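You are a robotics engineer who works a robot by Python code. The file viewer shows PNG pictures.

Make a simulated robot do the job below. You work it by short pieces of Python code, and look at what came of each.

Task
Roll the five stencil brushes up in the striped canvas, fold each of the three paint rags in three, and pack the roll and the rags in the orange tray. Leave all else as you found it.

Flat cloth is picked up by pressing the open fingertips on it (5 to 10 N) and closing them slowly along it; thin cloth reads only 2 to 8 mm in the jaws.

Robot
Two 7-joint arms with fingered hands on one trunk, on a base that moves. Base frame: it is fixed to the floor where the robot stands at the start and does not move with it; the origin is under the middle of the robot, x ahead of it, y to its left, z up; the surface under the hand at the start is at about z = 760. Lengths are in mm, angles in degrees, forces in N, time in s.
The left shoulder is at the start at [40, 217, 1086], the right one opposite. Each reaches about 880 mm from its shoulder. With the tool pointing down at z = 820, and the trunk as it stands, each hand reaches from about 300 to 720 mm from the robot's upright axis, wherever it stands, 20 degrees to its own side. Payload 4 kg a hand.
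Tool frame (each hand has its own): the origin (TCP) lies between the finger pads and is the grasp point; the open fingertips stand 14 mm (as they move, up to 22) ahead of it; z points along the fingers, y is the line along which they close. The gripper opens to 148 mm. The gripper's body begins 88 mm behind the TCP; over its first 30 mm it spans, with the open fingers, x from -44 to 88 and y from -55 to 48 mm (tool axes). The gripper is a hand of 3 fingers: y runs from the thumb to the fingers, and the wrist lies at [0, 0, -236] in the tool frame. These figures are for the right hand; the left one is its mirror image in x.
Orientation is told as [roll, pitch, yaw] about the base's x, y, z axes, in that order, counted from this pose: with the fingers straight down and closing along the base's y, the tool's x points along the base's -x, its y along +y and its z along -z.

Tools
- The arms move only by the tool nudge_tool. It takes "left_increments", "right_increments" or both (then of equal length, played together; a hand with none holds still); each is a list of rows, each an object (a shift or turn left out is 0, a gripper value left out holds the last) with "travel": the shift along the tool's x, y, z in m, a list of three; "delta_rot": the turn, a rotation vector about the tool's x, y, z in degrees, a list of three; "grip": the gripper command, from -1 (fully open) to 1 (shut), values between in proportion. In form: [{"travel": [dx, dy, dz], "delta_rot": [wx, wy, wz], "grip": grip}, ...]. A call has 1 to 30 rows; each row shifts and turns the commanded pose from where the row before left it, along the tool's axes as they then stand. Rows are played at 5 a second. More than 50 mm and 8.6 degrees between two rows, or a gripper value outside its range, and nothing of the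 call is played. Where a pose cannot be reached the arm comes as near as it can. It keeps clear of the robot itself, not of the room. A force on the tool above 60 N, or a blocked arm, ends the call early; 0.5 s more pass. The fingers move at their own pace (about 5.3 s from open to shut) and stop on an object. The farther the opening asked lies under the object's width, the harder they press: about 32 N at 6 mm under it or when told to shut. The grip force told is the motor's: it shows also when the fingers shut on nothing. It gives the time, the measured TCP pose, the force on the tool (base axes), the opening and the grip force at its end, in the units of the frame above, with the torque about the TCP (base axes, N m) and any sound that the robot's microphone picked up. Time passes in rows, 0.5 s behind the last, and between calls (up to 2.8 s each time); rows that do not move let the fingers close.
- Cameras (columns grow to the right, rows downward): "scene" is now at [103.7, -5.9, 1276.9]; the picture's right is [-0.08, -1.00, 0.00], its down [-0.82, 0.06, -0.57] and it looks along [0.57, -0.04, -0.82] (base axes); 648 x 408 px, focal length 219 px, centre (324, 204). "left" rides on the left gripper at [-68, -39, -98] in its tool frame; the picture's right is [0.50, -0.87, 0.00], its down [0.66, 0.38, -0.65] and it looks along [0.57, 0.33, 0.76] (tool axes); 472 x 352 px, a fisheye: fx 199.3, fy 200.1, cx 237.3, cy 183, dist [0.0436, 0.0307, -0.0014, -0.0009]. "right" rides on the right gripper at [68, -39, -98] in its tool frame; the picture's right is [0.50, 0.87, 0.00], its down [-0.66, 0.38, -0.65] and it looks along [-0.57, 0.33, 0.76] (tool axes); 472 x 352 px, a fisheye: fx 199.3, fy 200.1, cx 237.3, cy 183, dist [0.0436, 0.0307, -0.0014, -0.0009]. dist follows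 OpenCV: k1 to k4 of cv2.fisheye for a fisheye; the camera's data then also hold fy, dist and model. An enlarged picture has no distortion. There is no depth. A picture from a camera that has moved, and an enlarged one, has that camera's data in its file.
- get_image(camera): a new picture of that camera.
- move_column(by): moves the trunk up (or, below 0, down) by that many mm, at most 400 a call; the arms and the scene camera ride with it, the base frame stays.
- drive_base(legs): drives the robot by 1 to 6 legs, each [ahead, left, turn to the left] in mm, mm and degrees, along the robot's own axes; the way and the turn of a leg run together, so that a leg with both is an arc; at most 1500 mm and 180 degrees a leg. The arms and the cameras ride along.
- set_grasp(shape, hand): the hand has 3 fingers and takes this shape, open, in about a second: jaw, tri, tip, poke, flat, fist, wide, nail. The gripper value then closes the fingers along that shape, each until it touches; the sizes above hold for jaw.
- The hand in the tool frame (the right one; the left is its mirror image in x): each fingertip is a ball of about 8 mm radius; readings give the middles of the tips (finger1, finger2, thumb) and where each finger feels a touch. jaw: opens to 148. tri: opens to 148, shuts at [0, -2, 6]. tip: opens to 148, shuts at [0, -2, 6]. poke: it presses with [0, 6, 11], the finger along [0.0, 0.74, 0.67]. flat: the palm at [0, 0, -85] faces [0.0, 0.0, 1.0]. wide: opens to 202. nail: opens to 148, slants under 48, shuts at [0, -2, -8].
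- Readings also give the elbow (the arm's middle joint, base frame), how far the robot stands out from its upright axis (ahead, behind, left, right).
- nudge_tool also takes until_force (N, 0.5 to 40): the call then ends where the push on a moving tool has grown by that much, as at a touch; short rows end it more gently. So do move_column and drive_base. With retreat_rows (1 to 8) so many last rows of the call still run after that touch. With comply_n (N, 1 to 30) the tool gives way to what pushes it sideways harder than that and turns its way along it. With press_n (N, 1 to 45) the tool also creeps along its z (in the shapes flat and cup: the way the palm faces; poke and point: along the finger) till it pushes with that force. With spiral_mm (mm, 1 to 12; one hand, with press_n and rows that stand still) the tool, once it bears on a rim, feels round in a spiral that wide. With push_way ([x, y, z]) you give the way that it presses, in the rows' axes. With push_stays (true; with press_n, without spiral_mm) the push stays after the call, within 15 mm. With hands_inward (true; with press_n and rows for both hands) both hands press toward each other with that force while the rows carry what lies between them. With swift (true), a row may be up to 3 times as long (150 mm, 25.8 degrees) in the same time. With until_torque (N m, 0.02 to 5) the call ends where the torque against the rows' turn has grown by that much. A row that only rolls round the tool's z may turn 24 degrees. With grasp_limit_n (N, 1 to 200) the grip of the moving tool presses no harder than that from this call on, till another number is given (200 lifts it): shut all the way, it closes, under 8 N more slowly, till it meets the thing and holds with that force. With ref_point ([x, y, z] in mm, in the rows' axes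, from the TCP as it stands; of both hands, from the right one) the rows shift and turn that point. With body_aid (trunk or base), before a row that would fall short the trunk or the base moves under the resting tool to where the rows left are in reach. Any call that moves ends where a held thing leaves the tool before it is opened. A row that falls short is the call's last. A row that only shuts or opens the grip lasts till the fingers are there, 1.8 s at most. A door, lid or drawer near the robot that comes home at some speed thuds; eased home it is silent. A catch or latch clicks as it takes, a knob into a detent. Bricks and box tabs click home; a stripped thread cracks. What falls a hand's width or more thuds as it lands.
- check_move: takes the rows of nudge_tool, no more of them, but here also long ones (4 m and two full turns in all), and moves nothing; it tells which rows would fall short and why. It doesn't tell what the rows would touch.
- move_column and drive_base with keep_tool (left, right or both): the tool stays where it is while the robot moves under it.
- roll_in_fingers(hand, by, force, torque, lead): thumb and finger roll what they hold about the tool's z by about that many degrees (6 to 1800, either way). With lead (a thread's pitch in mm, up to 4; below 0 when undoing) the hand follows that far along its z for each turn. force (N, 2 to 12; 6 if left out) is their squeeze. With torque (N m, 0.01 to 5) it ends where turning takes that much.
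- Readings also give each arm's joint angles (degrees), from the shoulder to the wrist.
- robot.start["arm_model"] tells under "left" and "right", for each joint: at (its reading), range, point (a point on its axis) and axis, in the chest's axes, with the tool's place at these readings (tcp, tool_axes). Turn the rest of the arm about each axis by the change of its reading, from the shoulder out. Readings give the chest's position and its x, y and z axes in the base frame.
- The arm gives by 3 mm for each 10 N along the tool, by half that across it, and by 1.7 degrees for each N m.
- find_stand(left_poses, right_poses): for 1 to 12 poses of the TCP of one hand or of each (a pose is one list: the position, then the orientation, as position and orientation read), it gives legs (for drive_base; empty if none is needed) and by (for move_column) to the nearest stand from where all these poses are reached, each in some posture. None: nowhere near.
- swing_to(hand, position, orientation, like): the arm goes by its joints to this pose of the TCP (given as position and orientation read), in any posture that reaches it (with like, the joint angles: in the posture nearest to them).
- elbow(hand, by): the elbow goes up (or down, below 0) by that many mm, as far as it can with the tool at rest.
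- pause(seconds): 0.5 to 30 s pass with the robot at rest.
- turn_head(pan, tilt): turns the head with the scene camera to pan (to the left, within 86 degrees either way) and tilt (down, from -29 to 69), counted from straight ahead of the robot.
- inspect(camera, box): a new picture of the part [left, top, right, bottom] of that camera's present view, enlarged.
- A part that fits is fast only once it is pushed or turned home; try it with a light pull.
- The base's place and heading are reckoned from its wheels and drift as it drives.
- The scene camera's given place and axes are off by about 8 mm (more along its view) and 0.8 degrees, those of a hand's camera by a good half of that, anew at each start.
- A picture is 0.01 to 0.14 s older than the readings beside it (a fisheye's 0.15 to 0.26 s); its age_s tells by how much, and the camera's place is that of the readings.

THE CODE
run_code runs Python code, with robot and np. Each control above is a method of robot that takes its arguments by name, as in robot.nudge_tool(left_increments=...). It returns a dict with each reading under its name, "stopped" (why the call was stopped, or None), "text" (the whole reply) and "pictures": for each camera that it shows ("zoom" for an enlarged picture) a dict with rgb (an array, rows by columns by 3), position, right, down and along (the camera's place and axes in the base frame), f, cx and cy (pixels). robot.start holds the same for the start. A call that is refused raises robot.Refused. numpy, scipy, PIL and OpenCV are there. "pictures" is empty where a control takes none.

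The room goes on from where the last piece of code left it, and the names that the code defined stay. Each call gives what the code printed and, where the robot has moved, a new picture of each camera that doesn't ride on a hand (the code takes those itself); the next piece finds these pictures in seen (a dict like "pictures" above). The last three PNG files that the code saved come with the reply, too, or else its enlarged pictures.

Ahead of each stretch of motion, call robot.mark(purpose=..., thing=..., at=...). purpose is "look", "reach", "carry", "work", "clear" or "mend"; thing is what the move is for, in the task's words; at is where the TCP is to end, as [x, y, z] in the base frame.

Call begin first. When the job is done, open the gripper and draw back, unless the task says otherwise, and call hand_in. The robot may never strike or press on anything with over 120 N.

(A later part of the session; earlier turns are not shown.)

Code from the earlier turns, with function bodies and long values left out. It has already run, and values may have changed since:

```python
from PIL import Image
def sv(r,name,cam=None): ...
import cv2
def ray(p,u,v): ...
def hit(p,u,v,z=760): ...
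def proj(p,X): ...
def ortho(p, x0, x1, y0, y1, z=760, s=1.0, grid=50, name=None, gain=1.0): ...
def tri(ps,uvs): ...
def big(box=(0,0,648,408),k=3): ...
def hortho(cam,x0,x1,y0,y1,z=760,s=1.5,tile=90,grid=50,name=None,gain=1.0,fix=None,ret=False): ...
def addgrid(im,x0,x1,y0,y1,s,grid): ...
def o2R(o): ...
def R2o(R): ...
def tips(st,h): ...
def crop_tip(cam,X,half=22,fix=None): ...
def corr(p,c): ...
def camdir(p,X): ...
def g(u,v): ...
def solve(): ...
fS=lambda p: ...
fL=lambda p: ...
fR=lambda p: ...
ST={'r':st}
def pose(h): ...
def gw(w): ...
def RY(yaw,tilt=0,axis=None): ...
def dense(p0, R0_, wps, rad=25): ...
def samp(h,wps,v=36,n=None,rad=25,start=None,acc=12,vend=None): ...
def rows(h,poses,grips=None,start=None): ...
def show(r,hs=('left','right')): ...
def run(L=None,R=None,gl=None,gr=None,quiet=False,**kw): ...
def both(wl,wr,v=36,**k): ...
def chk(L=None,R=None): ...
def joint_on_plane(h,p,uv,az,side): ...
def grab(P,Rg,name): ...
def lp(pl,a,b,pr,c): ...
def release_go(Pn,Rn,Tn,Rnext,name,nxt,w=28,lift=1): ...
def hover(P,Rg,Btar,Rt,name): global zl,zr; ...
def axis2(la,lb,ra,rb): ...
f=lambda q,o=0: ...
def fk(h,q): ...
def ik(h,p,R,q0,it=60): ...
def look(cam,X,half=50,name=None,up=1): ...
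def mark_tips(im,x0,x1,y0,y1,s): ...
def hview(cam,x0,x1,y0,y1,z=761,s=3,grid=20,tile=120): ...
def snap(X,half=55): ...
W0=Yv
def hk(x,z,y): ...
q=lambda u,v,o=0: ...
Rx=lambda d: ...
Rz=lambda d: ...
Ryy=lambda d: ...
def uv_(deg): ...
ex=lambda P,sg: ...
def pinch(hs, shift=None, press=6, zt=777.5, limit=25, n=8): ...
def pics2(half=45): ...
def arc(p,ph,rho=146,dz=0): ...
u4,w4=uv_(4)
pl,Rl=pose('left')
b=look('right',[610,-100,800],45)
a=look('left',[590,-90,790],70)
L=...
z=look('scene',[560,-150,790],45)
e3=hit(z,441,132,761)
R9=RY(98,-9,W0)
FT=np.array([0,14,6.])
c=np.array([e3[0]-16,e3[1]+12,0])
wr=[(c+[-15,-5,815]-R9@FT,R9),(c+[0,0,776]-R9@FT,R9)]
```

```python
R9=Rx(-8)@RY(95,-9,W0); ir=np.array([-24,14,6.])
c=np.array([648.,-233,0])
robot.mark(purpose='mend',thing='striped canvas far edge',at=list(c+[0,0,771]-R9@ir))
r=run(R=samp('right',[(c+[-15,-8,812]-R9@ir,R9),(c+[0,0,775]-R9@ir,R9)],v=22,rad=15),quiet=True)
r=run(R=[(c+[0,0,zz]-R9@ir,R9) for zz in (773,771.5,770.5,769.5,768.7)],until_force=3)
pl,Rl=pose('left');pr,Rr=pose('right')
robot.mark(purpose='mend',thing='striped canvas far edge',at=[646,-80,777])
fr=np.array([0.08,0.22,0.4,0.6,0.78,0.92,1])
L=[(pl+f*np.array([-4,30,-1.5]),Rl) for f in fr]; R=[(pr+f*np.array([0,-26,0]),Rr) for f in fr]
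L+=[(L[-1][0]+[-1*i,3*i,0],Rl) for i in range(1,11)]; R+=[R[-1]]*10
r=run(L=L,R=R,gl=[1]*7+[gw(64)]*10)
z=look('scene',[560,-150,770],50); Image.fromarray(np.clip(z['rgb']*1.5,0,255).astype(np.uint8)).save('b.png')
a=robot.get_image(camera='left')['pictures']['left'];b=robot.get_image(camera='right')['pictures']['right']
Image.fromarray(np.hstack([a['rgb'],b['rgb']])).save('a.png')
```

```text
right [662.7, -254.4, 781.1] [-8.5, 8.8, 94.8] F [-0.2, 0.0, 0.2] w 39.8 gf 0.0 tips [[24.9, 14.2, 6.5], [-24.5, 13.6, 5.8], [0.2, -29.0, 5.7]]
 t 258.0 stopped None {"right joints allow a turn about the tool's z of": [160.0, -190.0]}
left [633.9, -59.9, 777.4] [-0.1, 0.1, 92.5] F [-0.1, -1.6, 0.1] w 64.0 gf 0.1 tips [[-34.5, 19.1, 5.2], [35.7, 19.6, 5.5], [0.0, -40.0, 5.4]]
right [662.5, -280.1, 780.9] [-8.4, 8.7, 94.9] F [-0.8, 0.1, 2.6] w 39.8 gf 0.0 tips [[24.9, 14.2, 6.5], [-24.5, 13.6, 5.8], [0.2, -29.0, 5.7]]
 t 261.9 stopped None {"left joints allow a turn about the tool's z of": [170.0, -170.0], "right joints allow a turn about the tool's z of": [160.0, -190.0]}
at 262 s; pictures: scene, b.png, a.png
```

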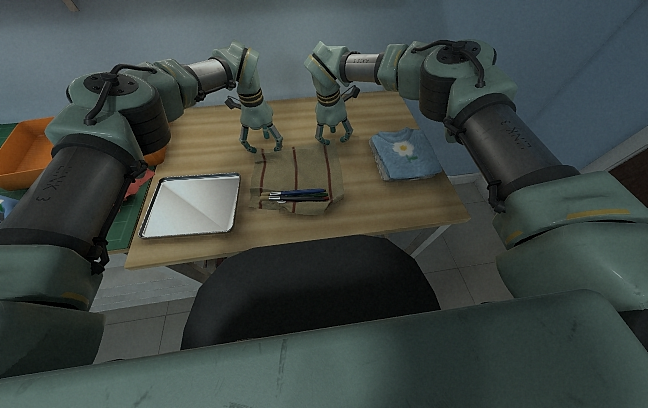

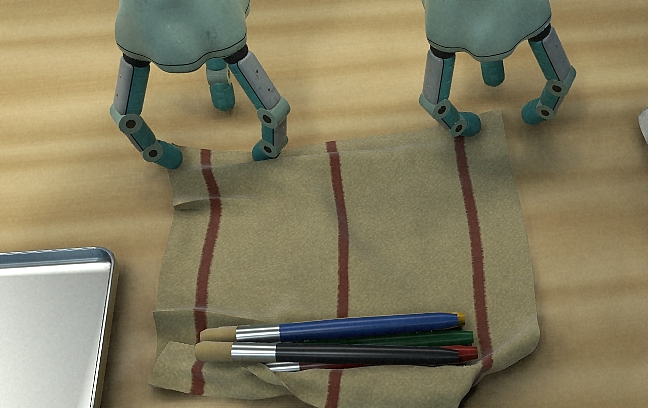

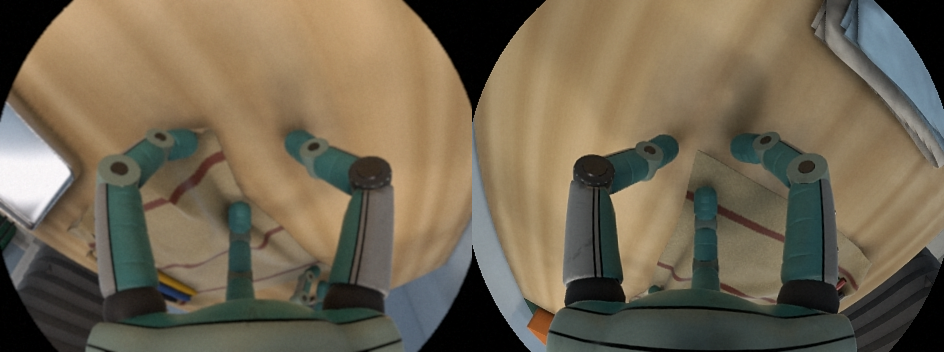

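```python
pl,Rl=pose('left');pr,Rr=pose('right')
robot.mark(purpose='mend',thing='striped canvas far edge',at=list(pl+[42,-2,0]))
L,R=both([(pl+[42,-2,-0.7],Rl)],[(pr+[18,0,0],Rr)],v=10,acc=5)
r=run(L=L,R=R)
pl,Rl=pose('left');pr,Rr=pose('right')
Rh=RY(93,-28,W0); FT=np.array([0,20.5,6.])
yl,yr=-90,-242
wl=[(pl+[0,0,25],Rl),hk(470,835,yl),hk(368,815,yl),hk(362,790,yl)]; wr=[(pr+[0,0,25],Rr),hk(470,835,yr),hk(368,815,yr),hk(362,790,yr)]
L,R=both(wl,wr,v=32,rad=25)
t=chk(L=L+[hk(360,770,yl)],R=R+[hk(360,770,yr)])
z=look('scene',[540,-150,770],55); Image.fromarray(np.clip(z['rgb']*1.5,0,255).astype(np.uint8)).save('b.png')
Bc=big((220,120,400,240),5); ortho(fS(Bc),330,700,-380,0,z=762,s=2.0,grid=20,name='c.png',gain=1.6);
```

```text
left [658.4, -61.8, 777.3] [0.0, 0.0, 92.5] F [-1.0, 0.5, 3.2] w 64.0 gf 0.1 tips [[-35.0, 20.1, 5.5], [34.4, 20.0, 6.0], [0.0, -40.0, 5.4]]
right [673.1, -280.5, 780.9] [-8.4, 8.6, 94.9] F [-0.4, -0.4, 1.4] w 39.8 gf 0.1 tips [[24.9, 14.2, 6.5], [-24.5, 13.6, 5.8], [0.2, -29.0, 5.7]]
 t 263.3 stopped None {'left hand out of reach, approached as far as the arm can': 'row 4 (row 4: the arm is stretched; short by 3.0 mm and 0.0 degrees)', "left joints allow a turn about the tool's z of": [160.0, -190.0], "right joints allow a turn about the tool's z of": [160.0, -190.0]}
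left hand would fall short: row 15 (row 15: joint 4, 5 at its end (1 is at the shoulder); short by 4.0 mm and 0.0 degrees; another posture of the arm reaches the last pose; with body_aid the robot looks for a place from which the rows are in reach)
left fingertips at the last pose, as now bent (base frame): [[357.0, -56.0, 769.0], [360.0, -124.0, 770.0], [411.0, -87.0, 797.0]]
right fingertips at the last pose, as now bent (base frame): [[367.0, -266.0, 773.0], [365.0, -218.0, 771.0], [403.0, -240.0, 792.0]]
at 263 s; pictures: scene, b.png, c.png
```

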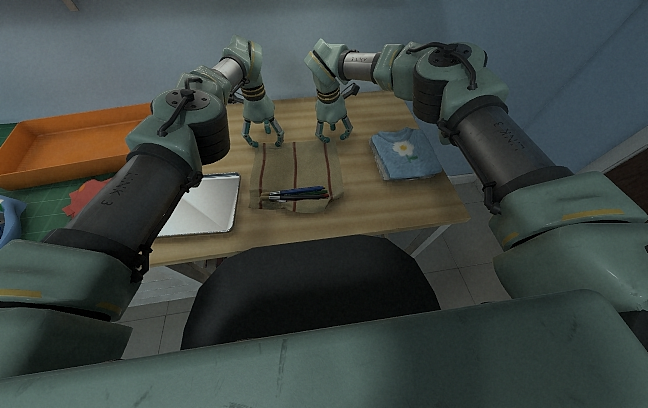

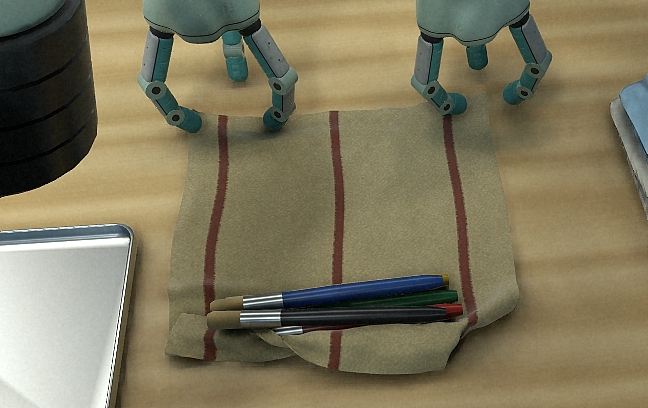

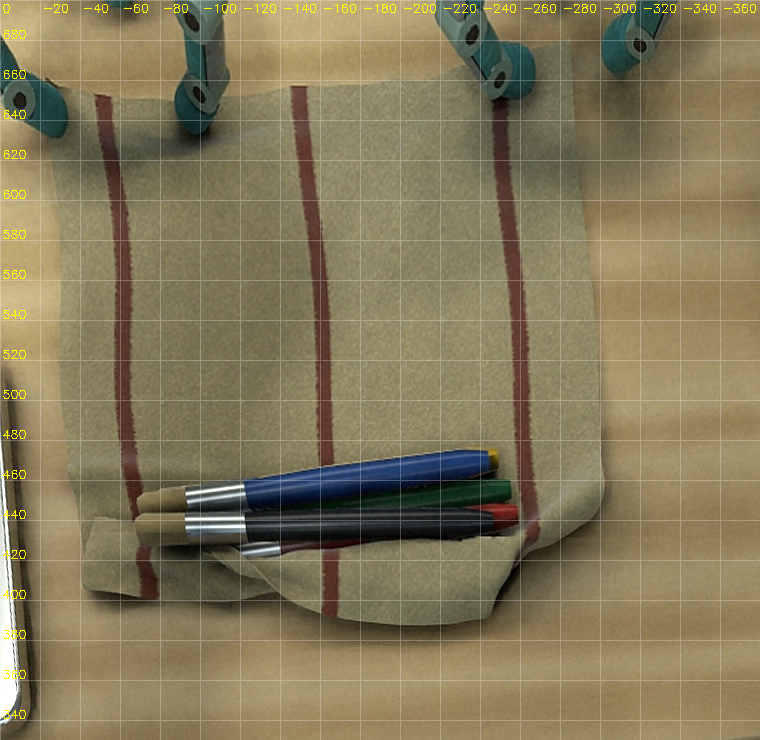

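```python
u6,w6=uv_(6); Rh=RY(96,-26,w6)
def hq(s,z,w,R=None,ft=None):  # fingers' mid-point at s along u6 from (400,-165), w across
    R=Rh if R is None else R; ft=FT if ft is None else ft
    return (np.array([400,-165,0])+s*u6+w*w6+[0,0,z]-R@ft,R)
wl_,wr_=52,-84
wl=[(pl+[-3,0,25],Rl),hq(70,835,wl_+10),hq(-30,815,wl_),hq(-32,786,wl_)]; wr=[(pr+[-3,0,25],Rr),hq(70,835,wr_),hq(-30,815,wr_),hq(-32,786,wr_)]
L,R=both(wl,wr,v=32,rad=25)
t=chk(L=L+[hq(-32,770,wl_)],R=R+[hq(-32,770,wr_)])
robot.mark(purpose='reach',thing='striped canvas near edge',at=list(L[-1][0]))
if 'short' not in t:
    r=run(L=L,R=R,gl=gw(66),gr=gw(66))
    a=look('left',[420,-130,772],85); b=look('right',[420,-235,772],85)
    Image.fromarray(cv2.resize(np.hstack([a['rgb'],b['rgb']]),None,fx=1.5,fy=1.5,interpolation=cv2.INTER_CUBIC)).save('a.png')
```

```text
every row is in reach
left fingertips at the last pose, as now bent (base frame): [[358.0, -83.0, 769.0], [364.0, -151.0, 769.0], [414.0, -111.0, 796.0]]
right fingertips at the last pose, as now bent (base frame): [[386.0, -275.0, 772.0], [381.0, -228.0, 772.0], [421.0, -248.0, 790.0]]
left [375.8, -114.9, 799.2] [-26.1, 0.2, 96.0] F [-1.0, 0.1, -1.1] w 65.8 gf 0.0 tips [[-35.0, 20.1, 5.5], [35.3, 20.0, 7.0], [-0.6, -40.9, 5.6]]
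right [393.4, -250.0, 799.7] [-25.9, 0.2, 96.0] F [-0.6, -1.3, 1.7] w 65.6 gf 0.1 tips [[36.2, 20.1, 5.7], [-36.3, 20.1, 6.2], [-0.3, -40.6, 5.3]]
 t 267.6 stopped None {"left joints allow a turn about the tool's z of": [310.0, -90.0], "right joints allow a turn about the tool's z of": [90.0, -310.0]}
at 268 s; pictures: scene, a.png
```

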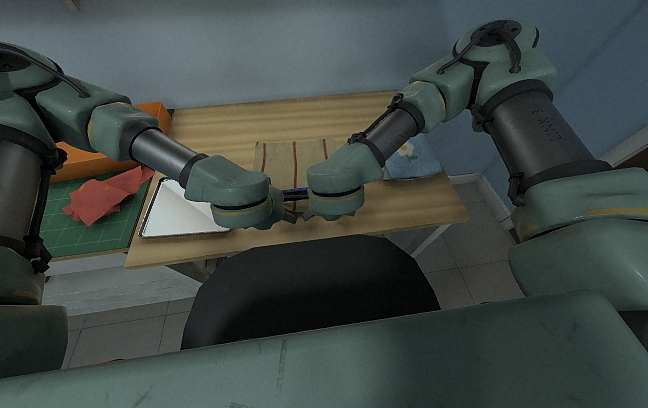

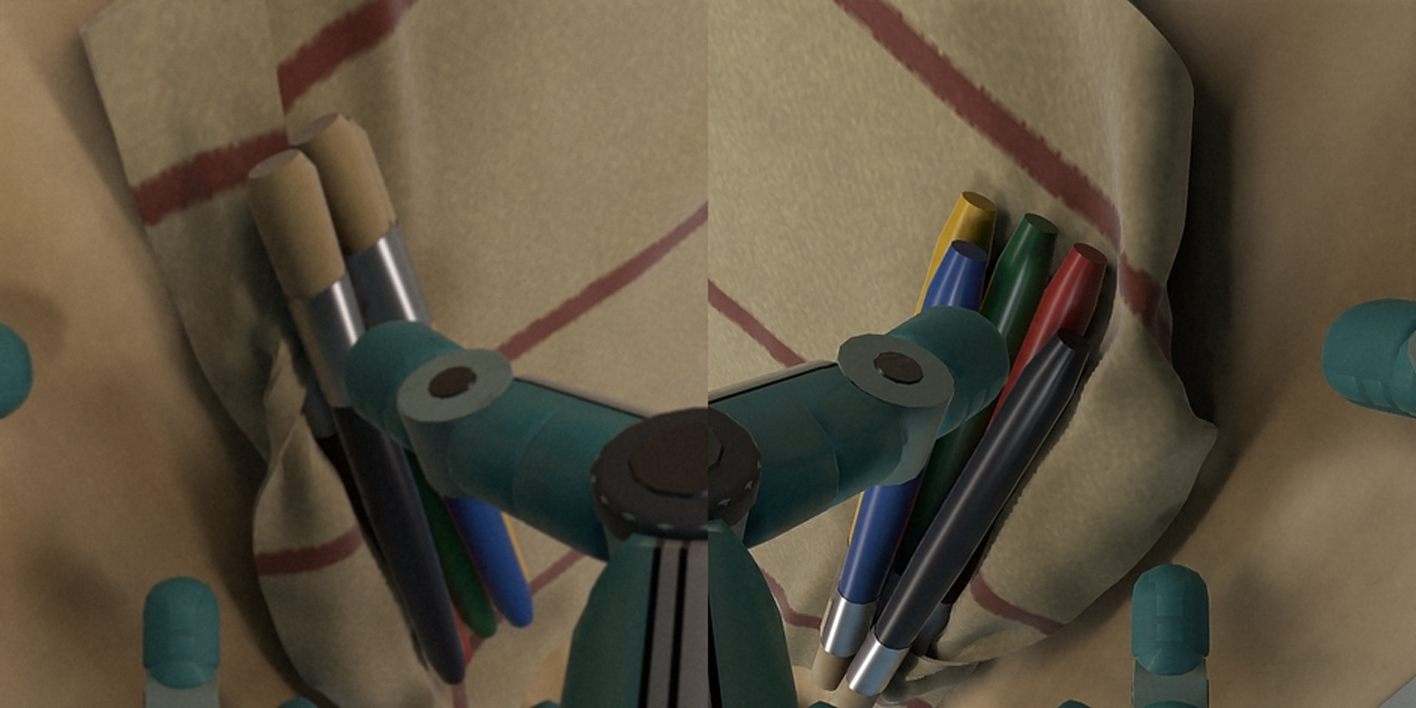

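```python
for n,s_,h_ in [('mid edge',(255,567),(1055,629)),('mid crest',(354,541),(980,585)),('black R',(452,680),(1073,341)),('blue R',(519,624),(966,251)),('green R',(485,636),(1038,224))]:
    X,e=tri([a,b],[q(*s_),q(*h_,708)]); print(n,X.round(),e)
print('red',hit(b,*q(1088,254,708),768).round(),'yellow',hit(b,*q(978,203,708),768).round())
print('hem corner',[hit(b,*q(1213,428,708),zz).round() for zz in (763,770,777)], hit(fS(Bc),*proj(fS(Bc),[391,-246,762])[0],772).round())
print('right fold',[hit(b,*q(1190,90,708),zz).round() for zz in (763,770)],[hit(b,*q(1160,320,708),zz).round() for zz in (763,770)])
print('left fold',hit(a,*q(140,205),766).round(),hit(a,*q(85,35),764).round(),'black L',hit(a,*q(275,162),784).round(),'blue L',hit(a,*q(322,125),781).round())
```

```text
mid edge [ 389. -167.  770.] [array([ 0.1, -0.1]), array([0.2, 0.1])]
mid crest [ 413. -170.  780.] [array([-1.3,  0.7]), array([-1.3, -0.6])]
black R [ 428. -246.  781.] [array([-0.4,  0.1]), array([-0.5, -0.3])]
blue R [ 458. -244.  780.] [array([ 0.1, -0. ]), array([0.2, 0.1])]
green R [ 452. -255.  769.] [array([ 0.1, -0. ]), array([0.1, 0.1])]
red [ 440. -257.  768.] yellow [ 467. -248.  768.]
hem corner [array([ 395., -245.,  763.]), array([ 394., -248.,  770.]), array([ 394., -252.,  777.])] [ 385. -246.  772.]
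right fold [array([ 441., -294.,  763.]), array([ 439., -295.,  770.])] [array([ 420., -255.,  763.]), array([ 418., -258.,  770.])]
left fold [402. -75. 766.] [406. -46. 764.] black L [423. -77. 784.] blue L [436. -76. 781.]
at 268 s; pictures: none, as the robot has not moved
```

```python
robot.mark(purpose='work',thing='striped canvas',at=list(hq(68,802,wl_)[0]))
pth=[(-30,770),(-14,769.8),(-4,776),(5,784),(14,792),(26,798),(42,801),(58,801),(68,801)]
wl=[hq(s,z,wl_) for s,z in pth]; wr=[hq(s-(3 if s<10 else 0),z,wr_) for s,z in pth]
L=samp('left',wl,n=22,v=8,acc=4,rad=5);R=samp('right',wr,n=22,v=8,acc=4,rad=5)
r=run(L=L,R=R)
snap([460,-170,775],50)
```

```text
left [478.2, -104.9, 815.5] [-25.9, 0.1, 96.0] F [-1.9, 0.2, -1.3] w 66.2 gf 0.0 tips [[-36.1, 20.8, 6.1], [35.3, 20.0, 7.0], [-0.6, -40.9, 5.6]]
right [492.4, -240.2, 814.6] [-25.9, 0.2, 95.9] F [-0.2, -1.6, 1.1] w 65.6 gf 0.0 tips [[36.2, 20.1, 5.7], [-34.9, 21.1, 5.4], [-0.3, -40.6, 5.3]]
 t 272.5 stopped None {"left joints allow a turn about the tool's z of": [280.0, -120.0], "right joints allow a turn about the tool's z of": [110.0, -290.0]}
at 273 s; pictures: scene, a.png, b.png
```

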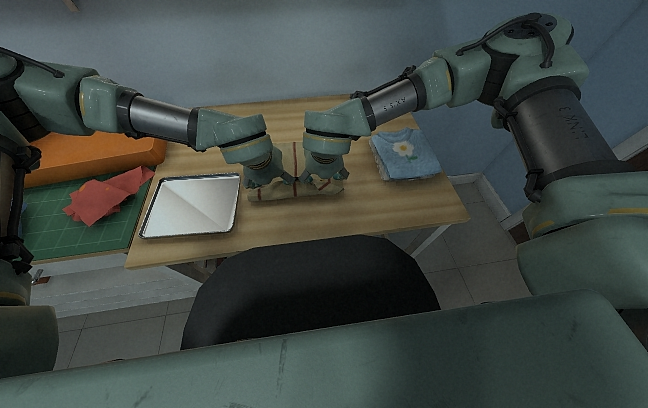

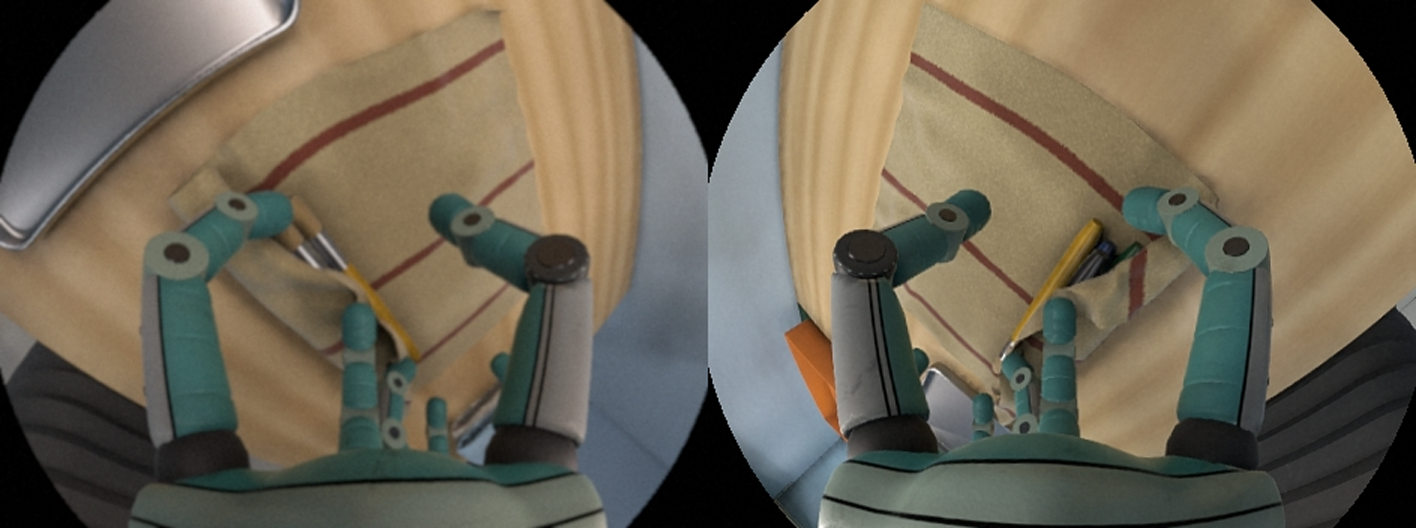

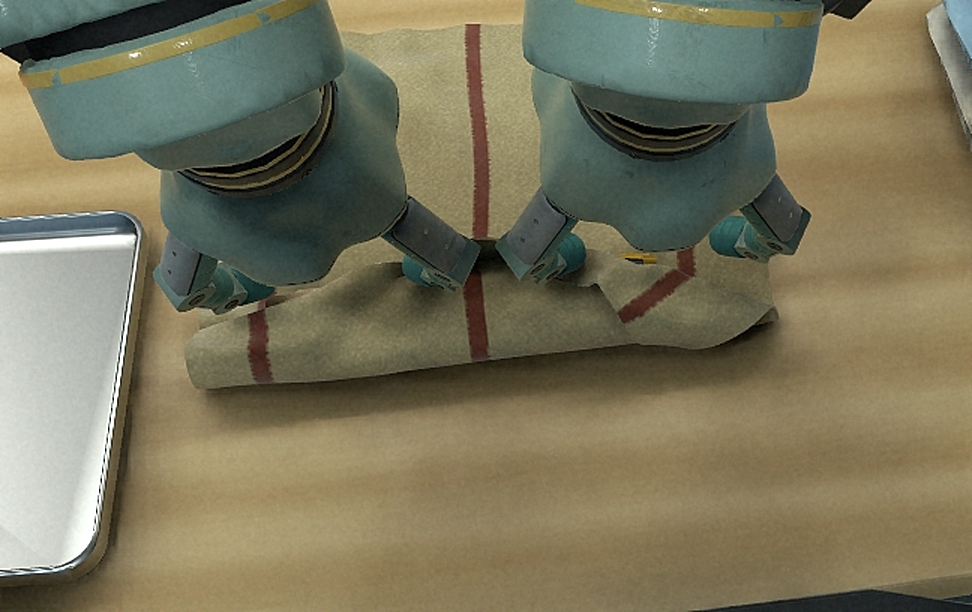

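```python
a=look('left',[462,-125,775],70); b=look('right',[470,-235,775],70)
Image.fromarray(cv2.resize(np.hstack([a['rgb'],b['rgb']]),None,fx=1.5,fy=1.5,interpolation=cv2.INTER_CUBIC)).save('a.png')
Image.fromarray(np.hstack([hview('left',400,540,-180,-20,z=770,s=4),hview('right',400,540,-340,-180,z=770,s=4)])).save('b.png')
```

```text
at 273 s; pictures: a.png, b.png
```

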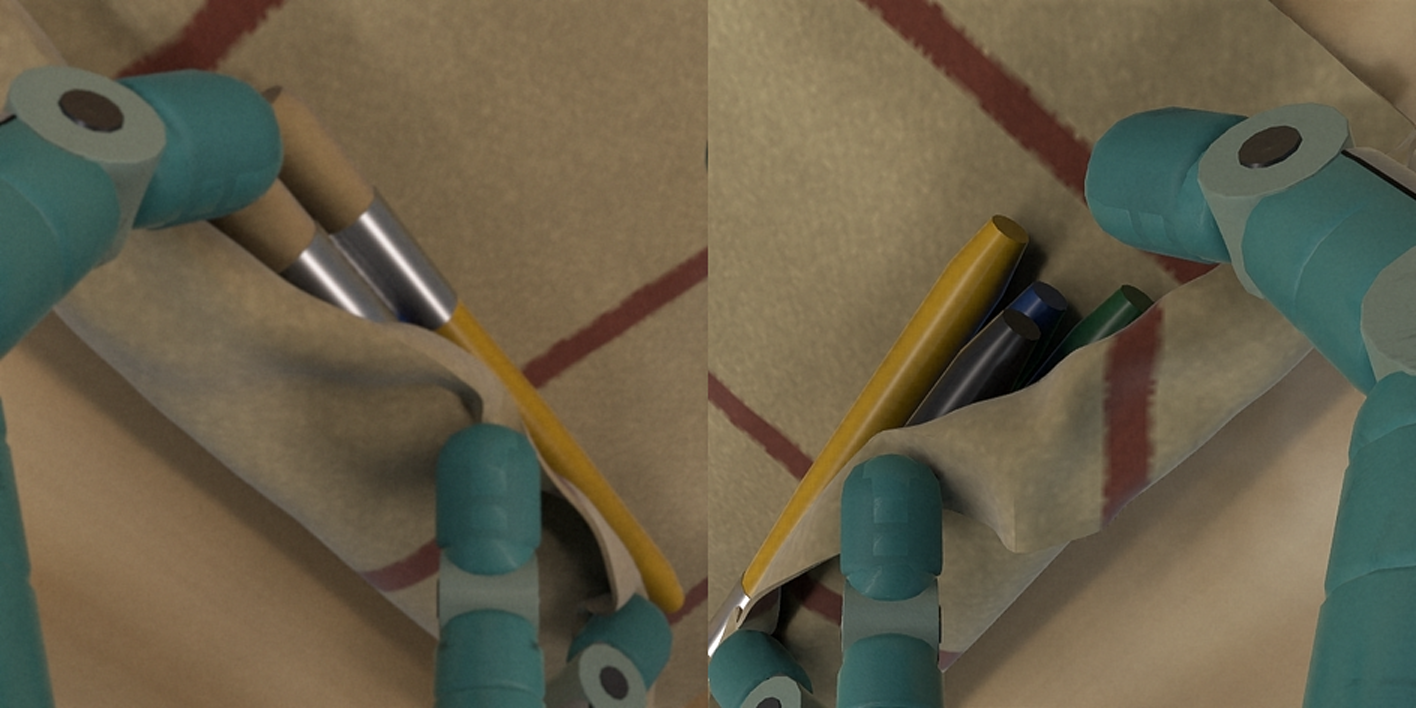

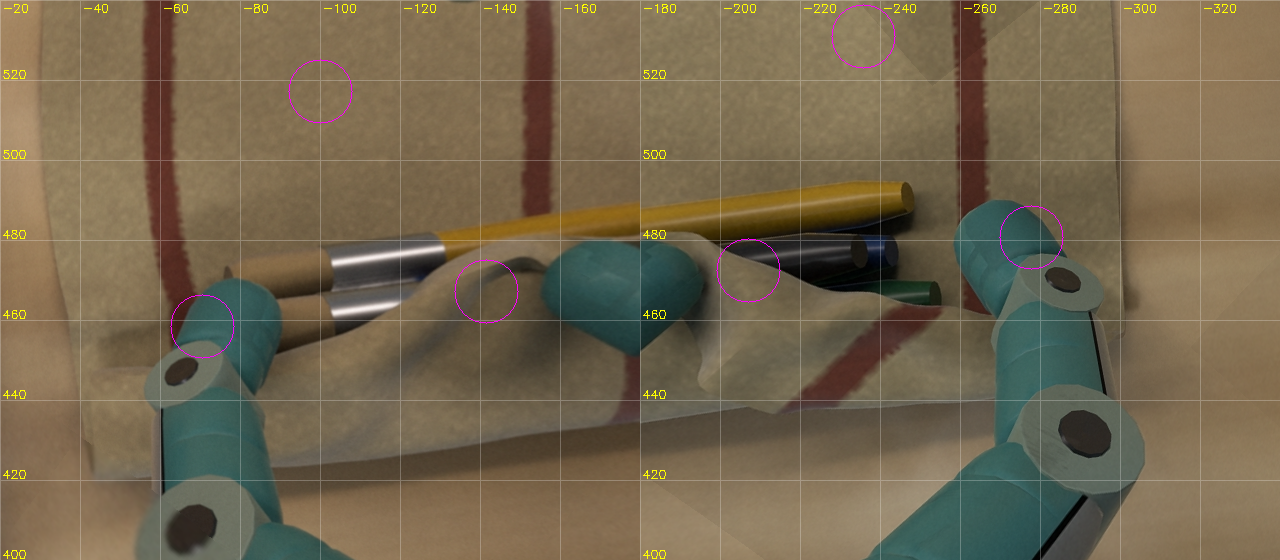

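```python
robot.mark(purpose='work',thing='striped canvas',at=list(hq(26,776,wl_)[0]))
wl_,wr_=56,-80
p1=[(82,798),(94,790),(101,780),(106,800),(85,818),(34,815),(24,795),(26,776)]
L,R=both([hq(s,z,wl_) for s,z in p1],[hq(s,z,wr_) for s,z in p1],v=16,acc=6,rad=8)
r=run(L=L,R=R)
def ends(X,h=80):
    global a,b
    a=look('left',np.array(X)+[-4,40,0],h); b=look('right',np.array(X)+[8,-65,0],h)
    Image.fromarray(cv2.resize(np.hstack([a['rgb'],b['rgb']]),None,fx=1.5,fy=1.5,interpolation=cv2.INTER_CUBIC)).save('a.png')
ends([466,-160,775])
```

```text
left [435.0, -104.5, 790.2] [-25.9, 0.1, 96.0] F [-1.5, 0.1, -1.7] w 66.2 gf 0.1 tips [[-36.1, 20.8, 6.1], [35.3, 20.0, 7.0], [-0.6, -40.9, 5.6]]
right [449.5, -239.9, 790.6] [-26.0, -0.3, 95.9] F [0.5, -1.5, 1.0] w 65.6 gf 0.1 tips [[36.2, 20.1, 5.7], [-34.9, 21.1, 5.4], [-0.3, -40.6, 5.3]]
 t 276.0 stopped None {"left joints allow a turn about the tool's z of": [290.0, -100.0], "right joints allow a turn about the tool's z of": [100.0, -300.0]}
at 276 s; pictures: scene, a.png
```

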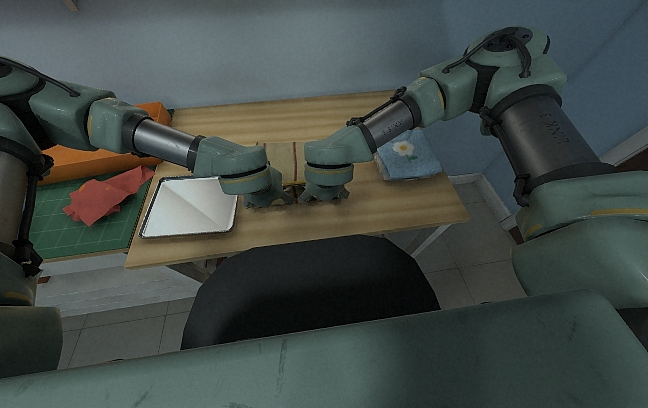

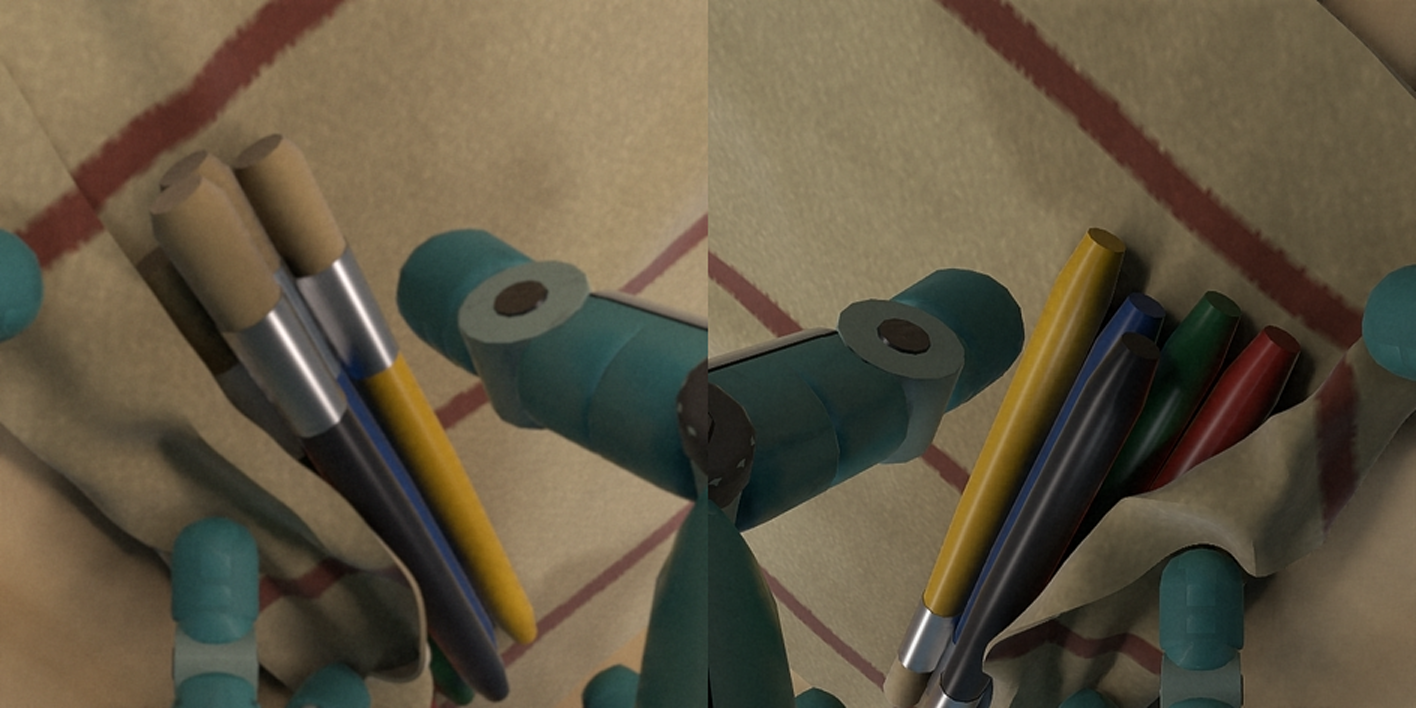

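```python
a=look('left',[440,-160,785],48); b=look('right',[445,-200,785],55)
Image.fromarray(np.clip(cv2.resize(np.hstack([a['rgb'],b['rgb']]),None,fx=1.5,fy=1.5,interpolation=cv2.INTER_CUBIC)*1.5,0,255).astype(np.uint8)).save('a.png')
z=look('scene',[445,-160,775],20); Image.fromarray(np.clip(z['rgb']*1.8,0,255).astype(np.uint8)).save('b.png')
print(tips(ST['r'],'left').round(),tips(ST['r'],'right').round())
```

```text
[[ 415.  -70.  776.]
 [ 424. -141.  775.]
 [ 474. -100.  803.]] [[ 438. -277.  776.]
 [ 429. -207.  777.]
 [ 488. -236.  804.]]
at 276 s; pictures: a.png, b.png
```

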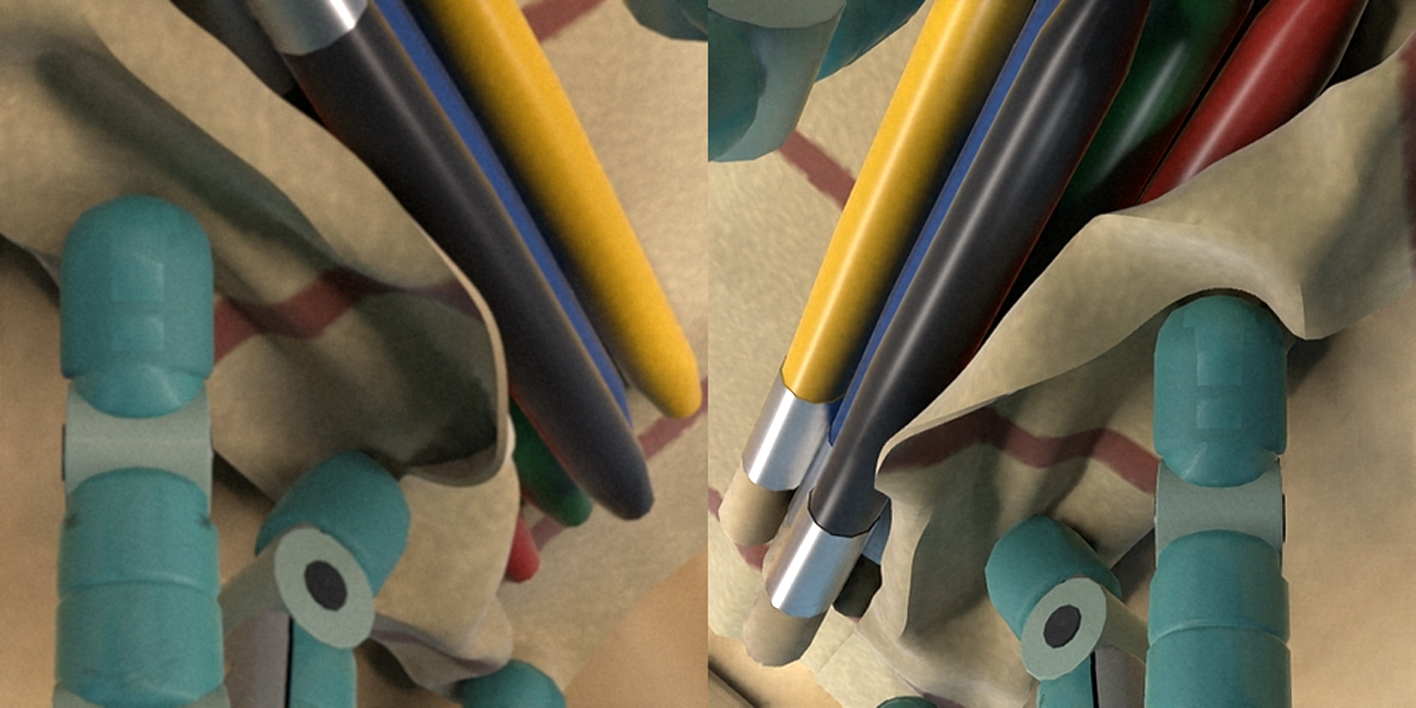

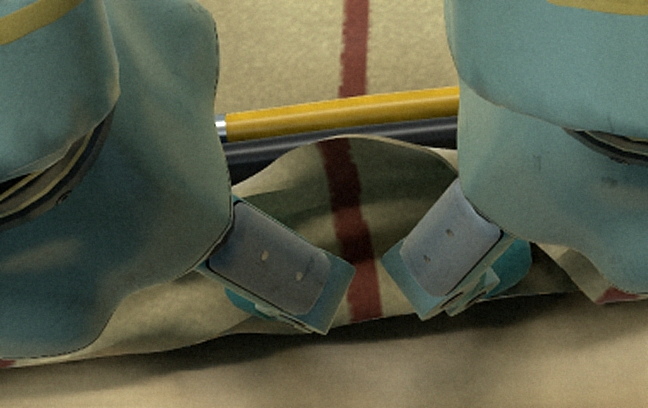

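```python
robot.mark(purpose='work',thing='striped canvas',at=list(hq(124,784,wl_)[0]))
pth=[(29,774),(39,783),(51,792),(66,798),(84,800),(100,799),(114,793),(124,784)]
L=samp('left',[hq(s,z,wl_) for s,z in pth],n=18,v=8,acc=4,rad=5,vend=0.3);R=samp('right',[hq(s,z,wr_) for s,z in pth],n=18,v=8,acc=4,rad=5,vend=0.3)
r=run(L=L,R=R,quiet=True)
Rf=RY(94,-10,w4)
PL=np.array([655,-52,795.]); PR=np.array([668,-250,795.])
L,R=both([hq(150,795,wl_+8),(PL+[-25,0,12],Rf),(PL,Rf)],[hq(150,795,wr_-3),(PR+[-25,0,12],Rf),(PR,Rf)],v=24,rad=15)
t=chk(L=L+[(PL+[8,0,-17],Rf)],R=R+[(PR+[8,0,-17],Rf)])
robot.mark(purpose='reach',thing='striped canvas far edge',at=list(PL))
r=run(L=L,R=R,gl=gw(40),gr=gw(40))
Image.fromarray(np.hstack([hview('left',590,710,-140,10),hview('right',590,710,-320,-170)])).save('a.png')
Bc=big((220,120,400,240),5); ortho(fS(Bc),380,700,-340,20,z=762,s=2.3,grid=20,name='b.png',gain=1.6);
a=look('left',[480,-120,775],50); b=look('right',[490,-210,775],50)
Image.fromarray(cv2.resize(np.hstack([a['rgb'],b['rgb']]),None,fx=1.3,fy=1.3,interpolation=cv2.INTER_CUBIC)).save('c.png')
```

```text
every row is in reach
left fingertips at the last pose, as now bent (base frame): [[640.0, -17.0, 770.0], [645.0, -88.0, 769.0], [704.0, -49.0, 781.0]]
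right fingertips at the last pose, as now bent (base frame): [[659.0, -288.0, 769.0], [654.0, -216.0, 769.0], [717.0, -248.0, 780.0]]
left [654.2, -51.9, 796.2] [-10.4, -0.3, 93.9] F [-0.8, -0.3, -0.6] w 39.6 gf 0.0 tips [[-23.6, 14.5, 6.0], [24.6, 13.9, 5.7], [-0.3, -27.9, 6.5]]
right [667.1, -250.1, 795.0] [-10.1, 0.3, 94.0] F [0.3, -0.6, 0.0] w 39.4 gf 0.1 tips [[24.0, 13.2, 5.4], [-23.8, 13.8, 6.2], [0.3, -27.6, 5.9]]
 t 282.9 stopped None {"left joints allow a turn about the tool's z of": [190.0, -160.0], "right joints allow a turn about the tool's z of": [160.0, -200.0]}
at 283 s; pictures: scene, a.png, b.png, c.png
```

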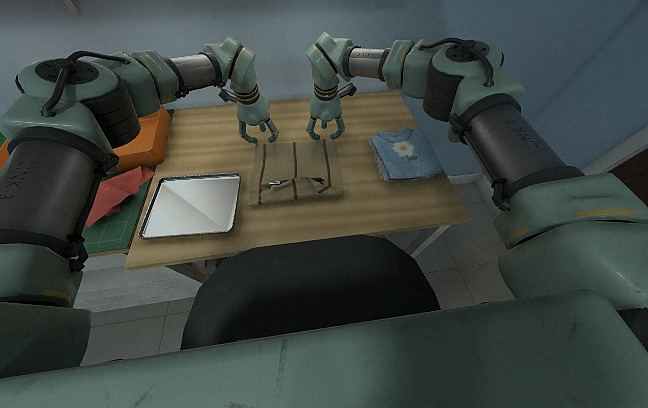

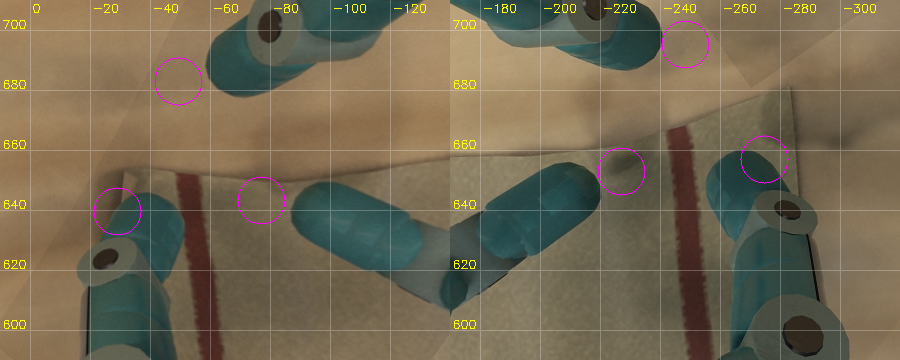

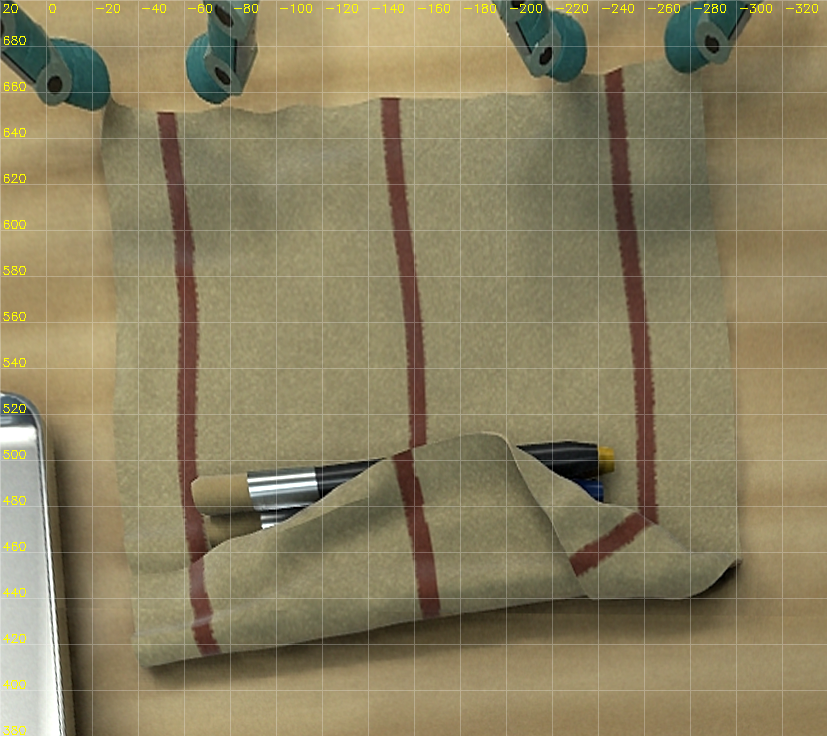

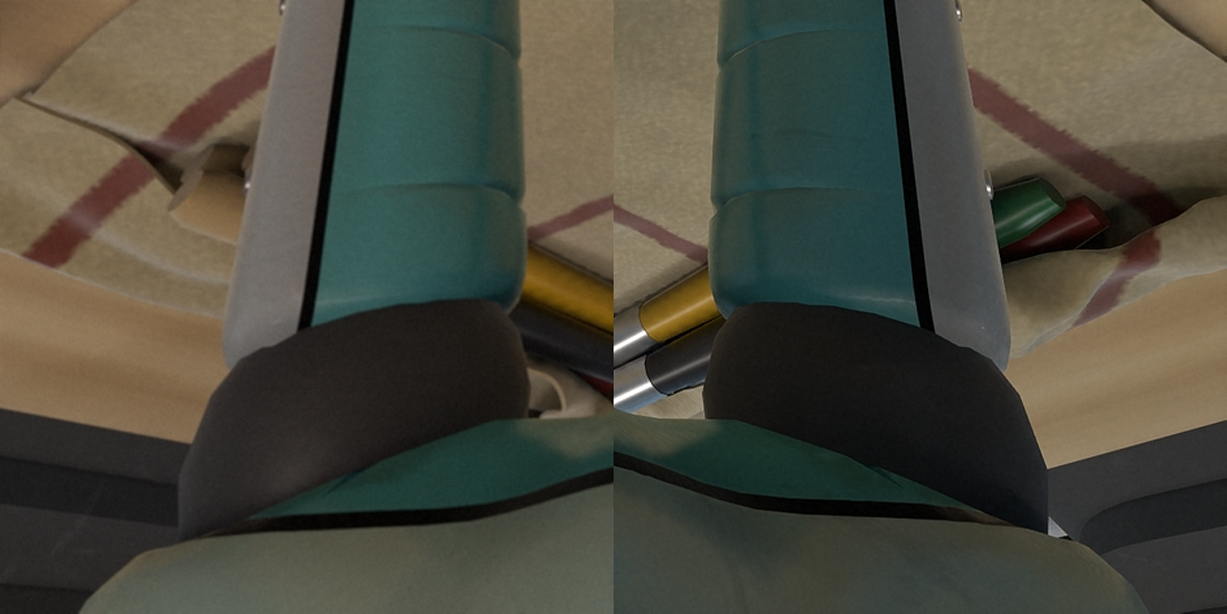

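```python
RfL=Rz(-3)@Rf; RfR=Rz(9)@Rf
robot.mark(purpose='reach',thing='striped canvas far edge',at=[645,-72,778])
yL=RfL[:,1]; yR=RfR[:,1]
r=pinch({'left':(np.array([653,-59,0]),RfL),'right':(np.array([670,-246,0]),RfR)},shift={'left':-14*w4+8*yL,'right':14*w4+8*yR},zt=779.5)
pics2(); z=look('scene',[570,-155,770],50,'b.png');
```

```text
pressed [([654.1, -59.1, 779.0], [-1.1, 0.2, 6.8]), ([670.3, -245.8, 778.1], [-1.9, -1.3, 6.5])] None
left [647.8, -72.7, 777.5] [-10.1, 0.2, 91.1] F [0.0, 0.7, 6.2] w 0.0 gf 25.0 tips [[-9.1, 4.2, 6.0], [5.4, 1.8, 6.1], [-0.1, -7.0, 6.7]]
right [663.3, -233.8, 776.8] [-9.9, 0.0, 102.6] F [0.0, -1.5, 5.6] w 0.0 gf 25.1 tips [[7.8, 4.1, 6.3], [-4.7, 2.3, 4.9], [-1.3, -6.2, 7.0]]
 t 289.5 stopped None {'left_mean force': [0.02, 0.82, 6.83], 'left_touch': [[-6.7, 8.6, 15.3], None, None], 'right_mean force': [-0.8, -1.96, 7.45], 'right_touch': [[5.3, 8.2, 14.5], None, None], "left joints allow a turn about the tool's z of": [190.0, -160.0], "right joints allow a turn about the tool's z of": [160.0, -190.0]}
at 294 s; pictures: scene, a.png, b.png
```

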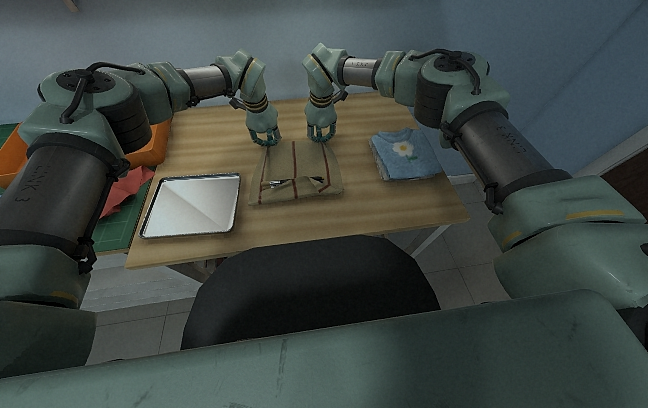

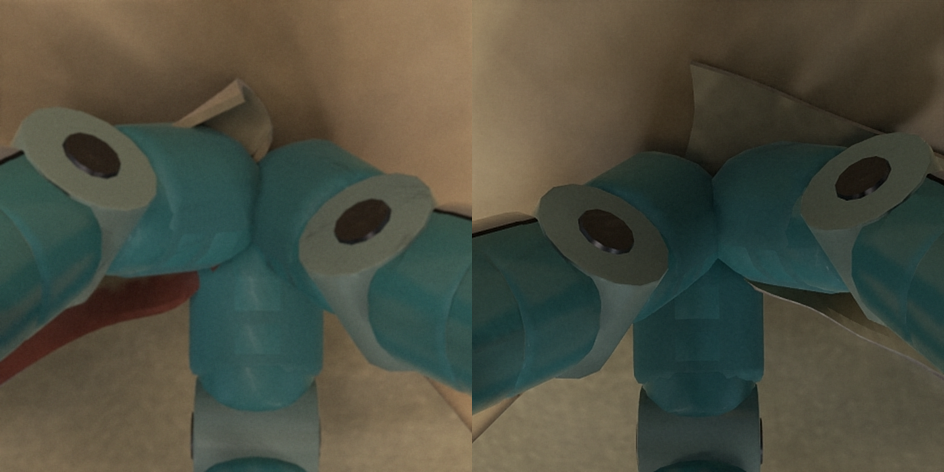

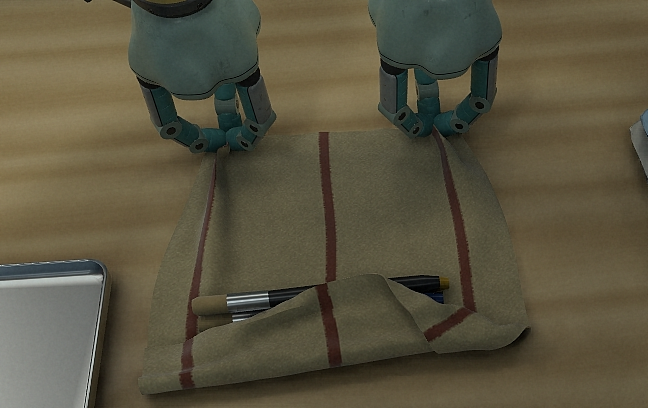

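```python
pl,Rl=pose('left');pr,Rr=pose('right')
u5,w5=uv_(5)
def inv(p,d,ph,push):
    # pinch position for free direction ph; p start TCP, d length to the front brush's foot
    tab=np.array([[0,0,761,0],[45,5.7,763.3,6.3],[90,8,769,12.6],[120,0,785,30.6],[150,-3,788,35],[180,-7,790,39]])
    cu,cz,wr_=[np.interp(ph,tab[:,0],tab[:,k]) for k in (1,2,3)]
    l=d+push-wr_; t=np.radians(ph)
    off=np.interp(ph,[0,60,180],[p[2]-761,8,8])
    return np.r_[p[:2],0]+(-d-push+cu+l*np.cos(t))*u5+[0,0,cz+l*np.sin(t)+off]
phs=[2,6,12,19,27,35,43,51,59,67,75,83,91,99,107,114,120,125,128,130]
pu=lambda ph:np.interp(ph,[0,40,100],[-3,-3,6])
L=[(inv(pl,169,f,pu(f)),Rl) for f in phs];R=[(inv(pr,164,f,pu(f)),Rr) for f in phs]
plE,prE=pl.copy(),pr.copy()
t=chk(L=L+[(inv(pl,169,f,6),Rl) for f in (150,180)],R=R+[(inv(pr,164,f,6),Rr) for f in (150,180)])
robot.mark(purpose='work',thing='striped canvas',at=list(L[-1][0]))
r=run(L=L,R=R,gl=1,gr=1)
snap([450,-165,790],55)
```

```text
every row is in reach
left fingertips at the last pose, as now bent (base frame): [[329.0, -92.0, 790.0], [330.0, -105.0, 790.0], [339.0, -100.0, 790.0]]
right fingertips at the last pose, as now bent (base frame): [[354.0, -270.0, 787.0], [354.0, -256.0, 788.0], [362.0, -261.0, 788.0]]
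left [380.9, -96.5, 901.3] [-9.7, 0.2, 91.2] F [-0.4, -3.0, 1.4] w 0.0 gf 24.7 tips [[-9.4, 2.2, 5.0], [3.7, 1.8, 5.1], [-0.1, -7.0, 6.7]]
right [403.4, -257.6, 895.7] [-9.7, 0.0, 102.6] F [-0.6, -0.4, -0.3] w 0.0 gf 24.5 tips [[6.8, 4.6, 6.6], [-6.5, 2.3, 5.3], [0.0, -5.7, 7.0]]
 t 298.9 stopped None {"left joints allow a turn about the tool's z of": [240.0, -150.0], "right joints allow a turn about the tool's z of": [140.0, -250.0]}
at 300 s; pictures: scene, a.png, b.png
```

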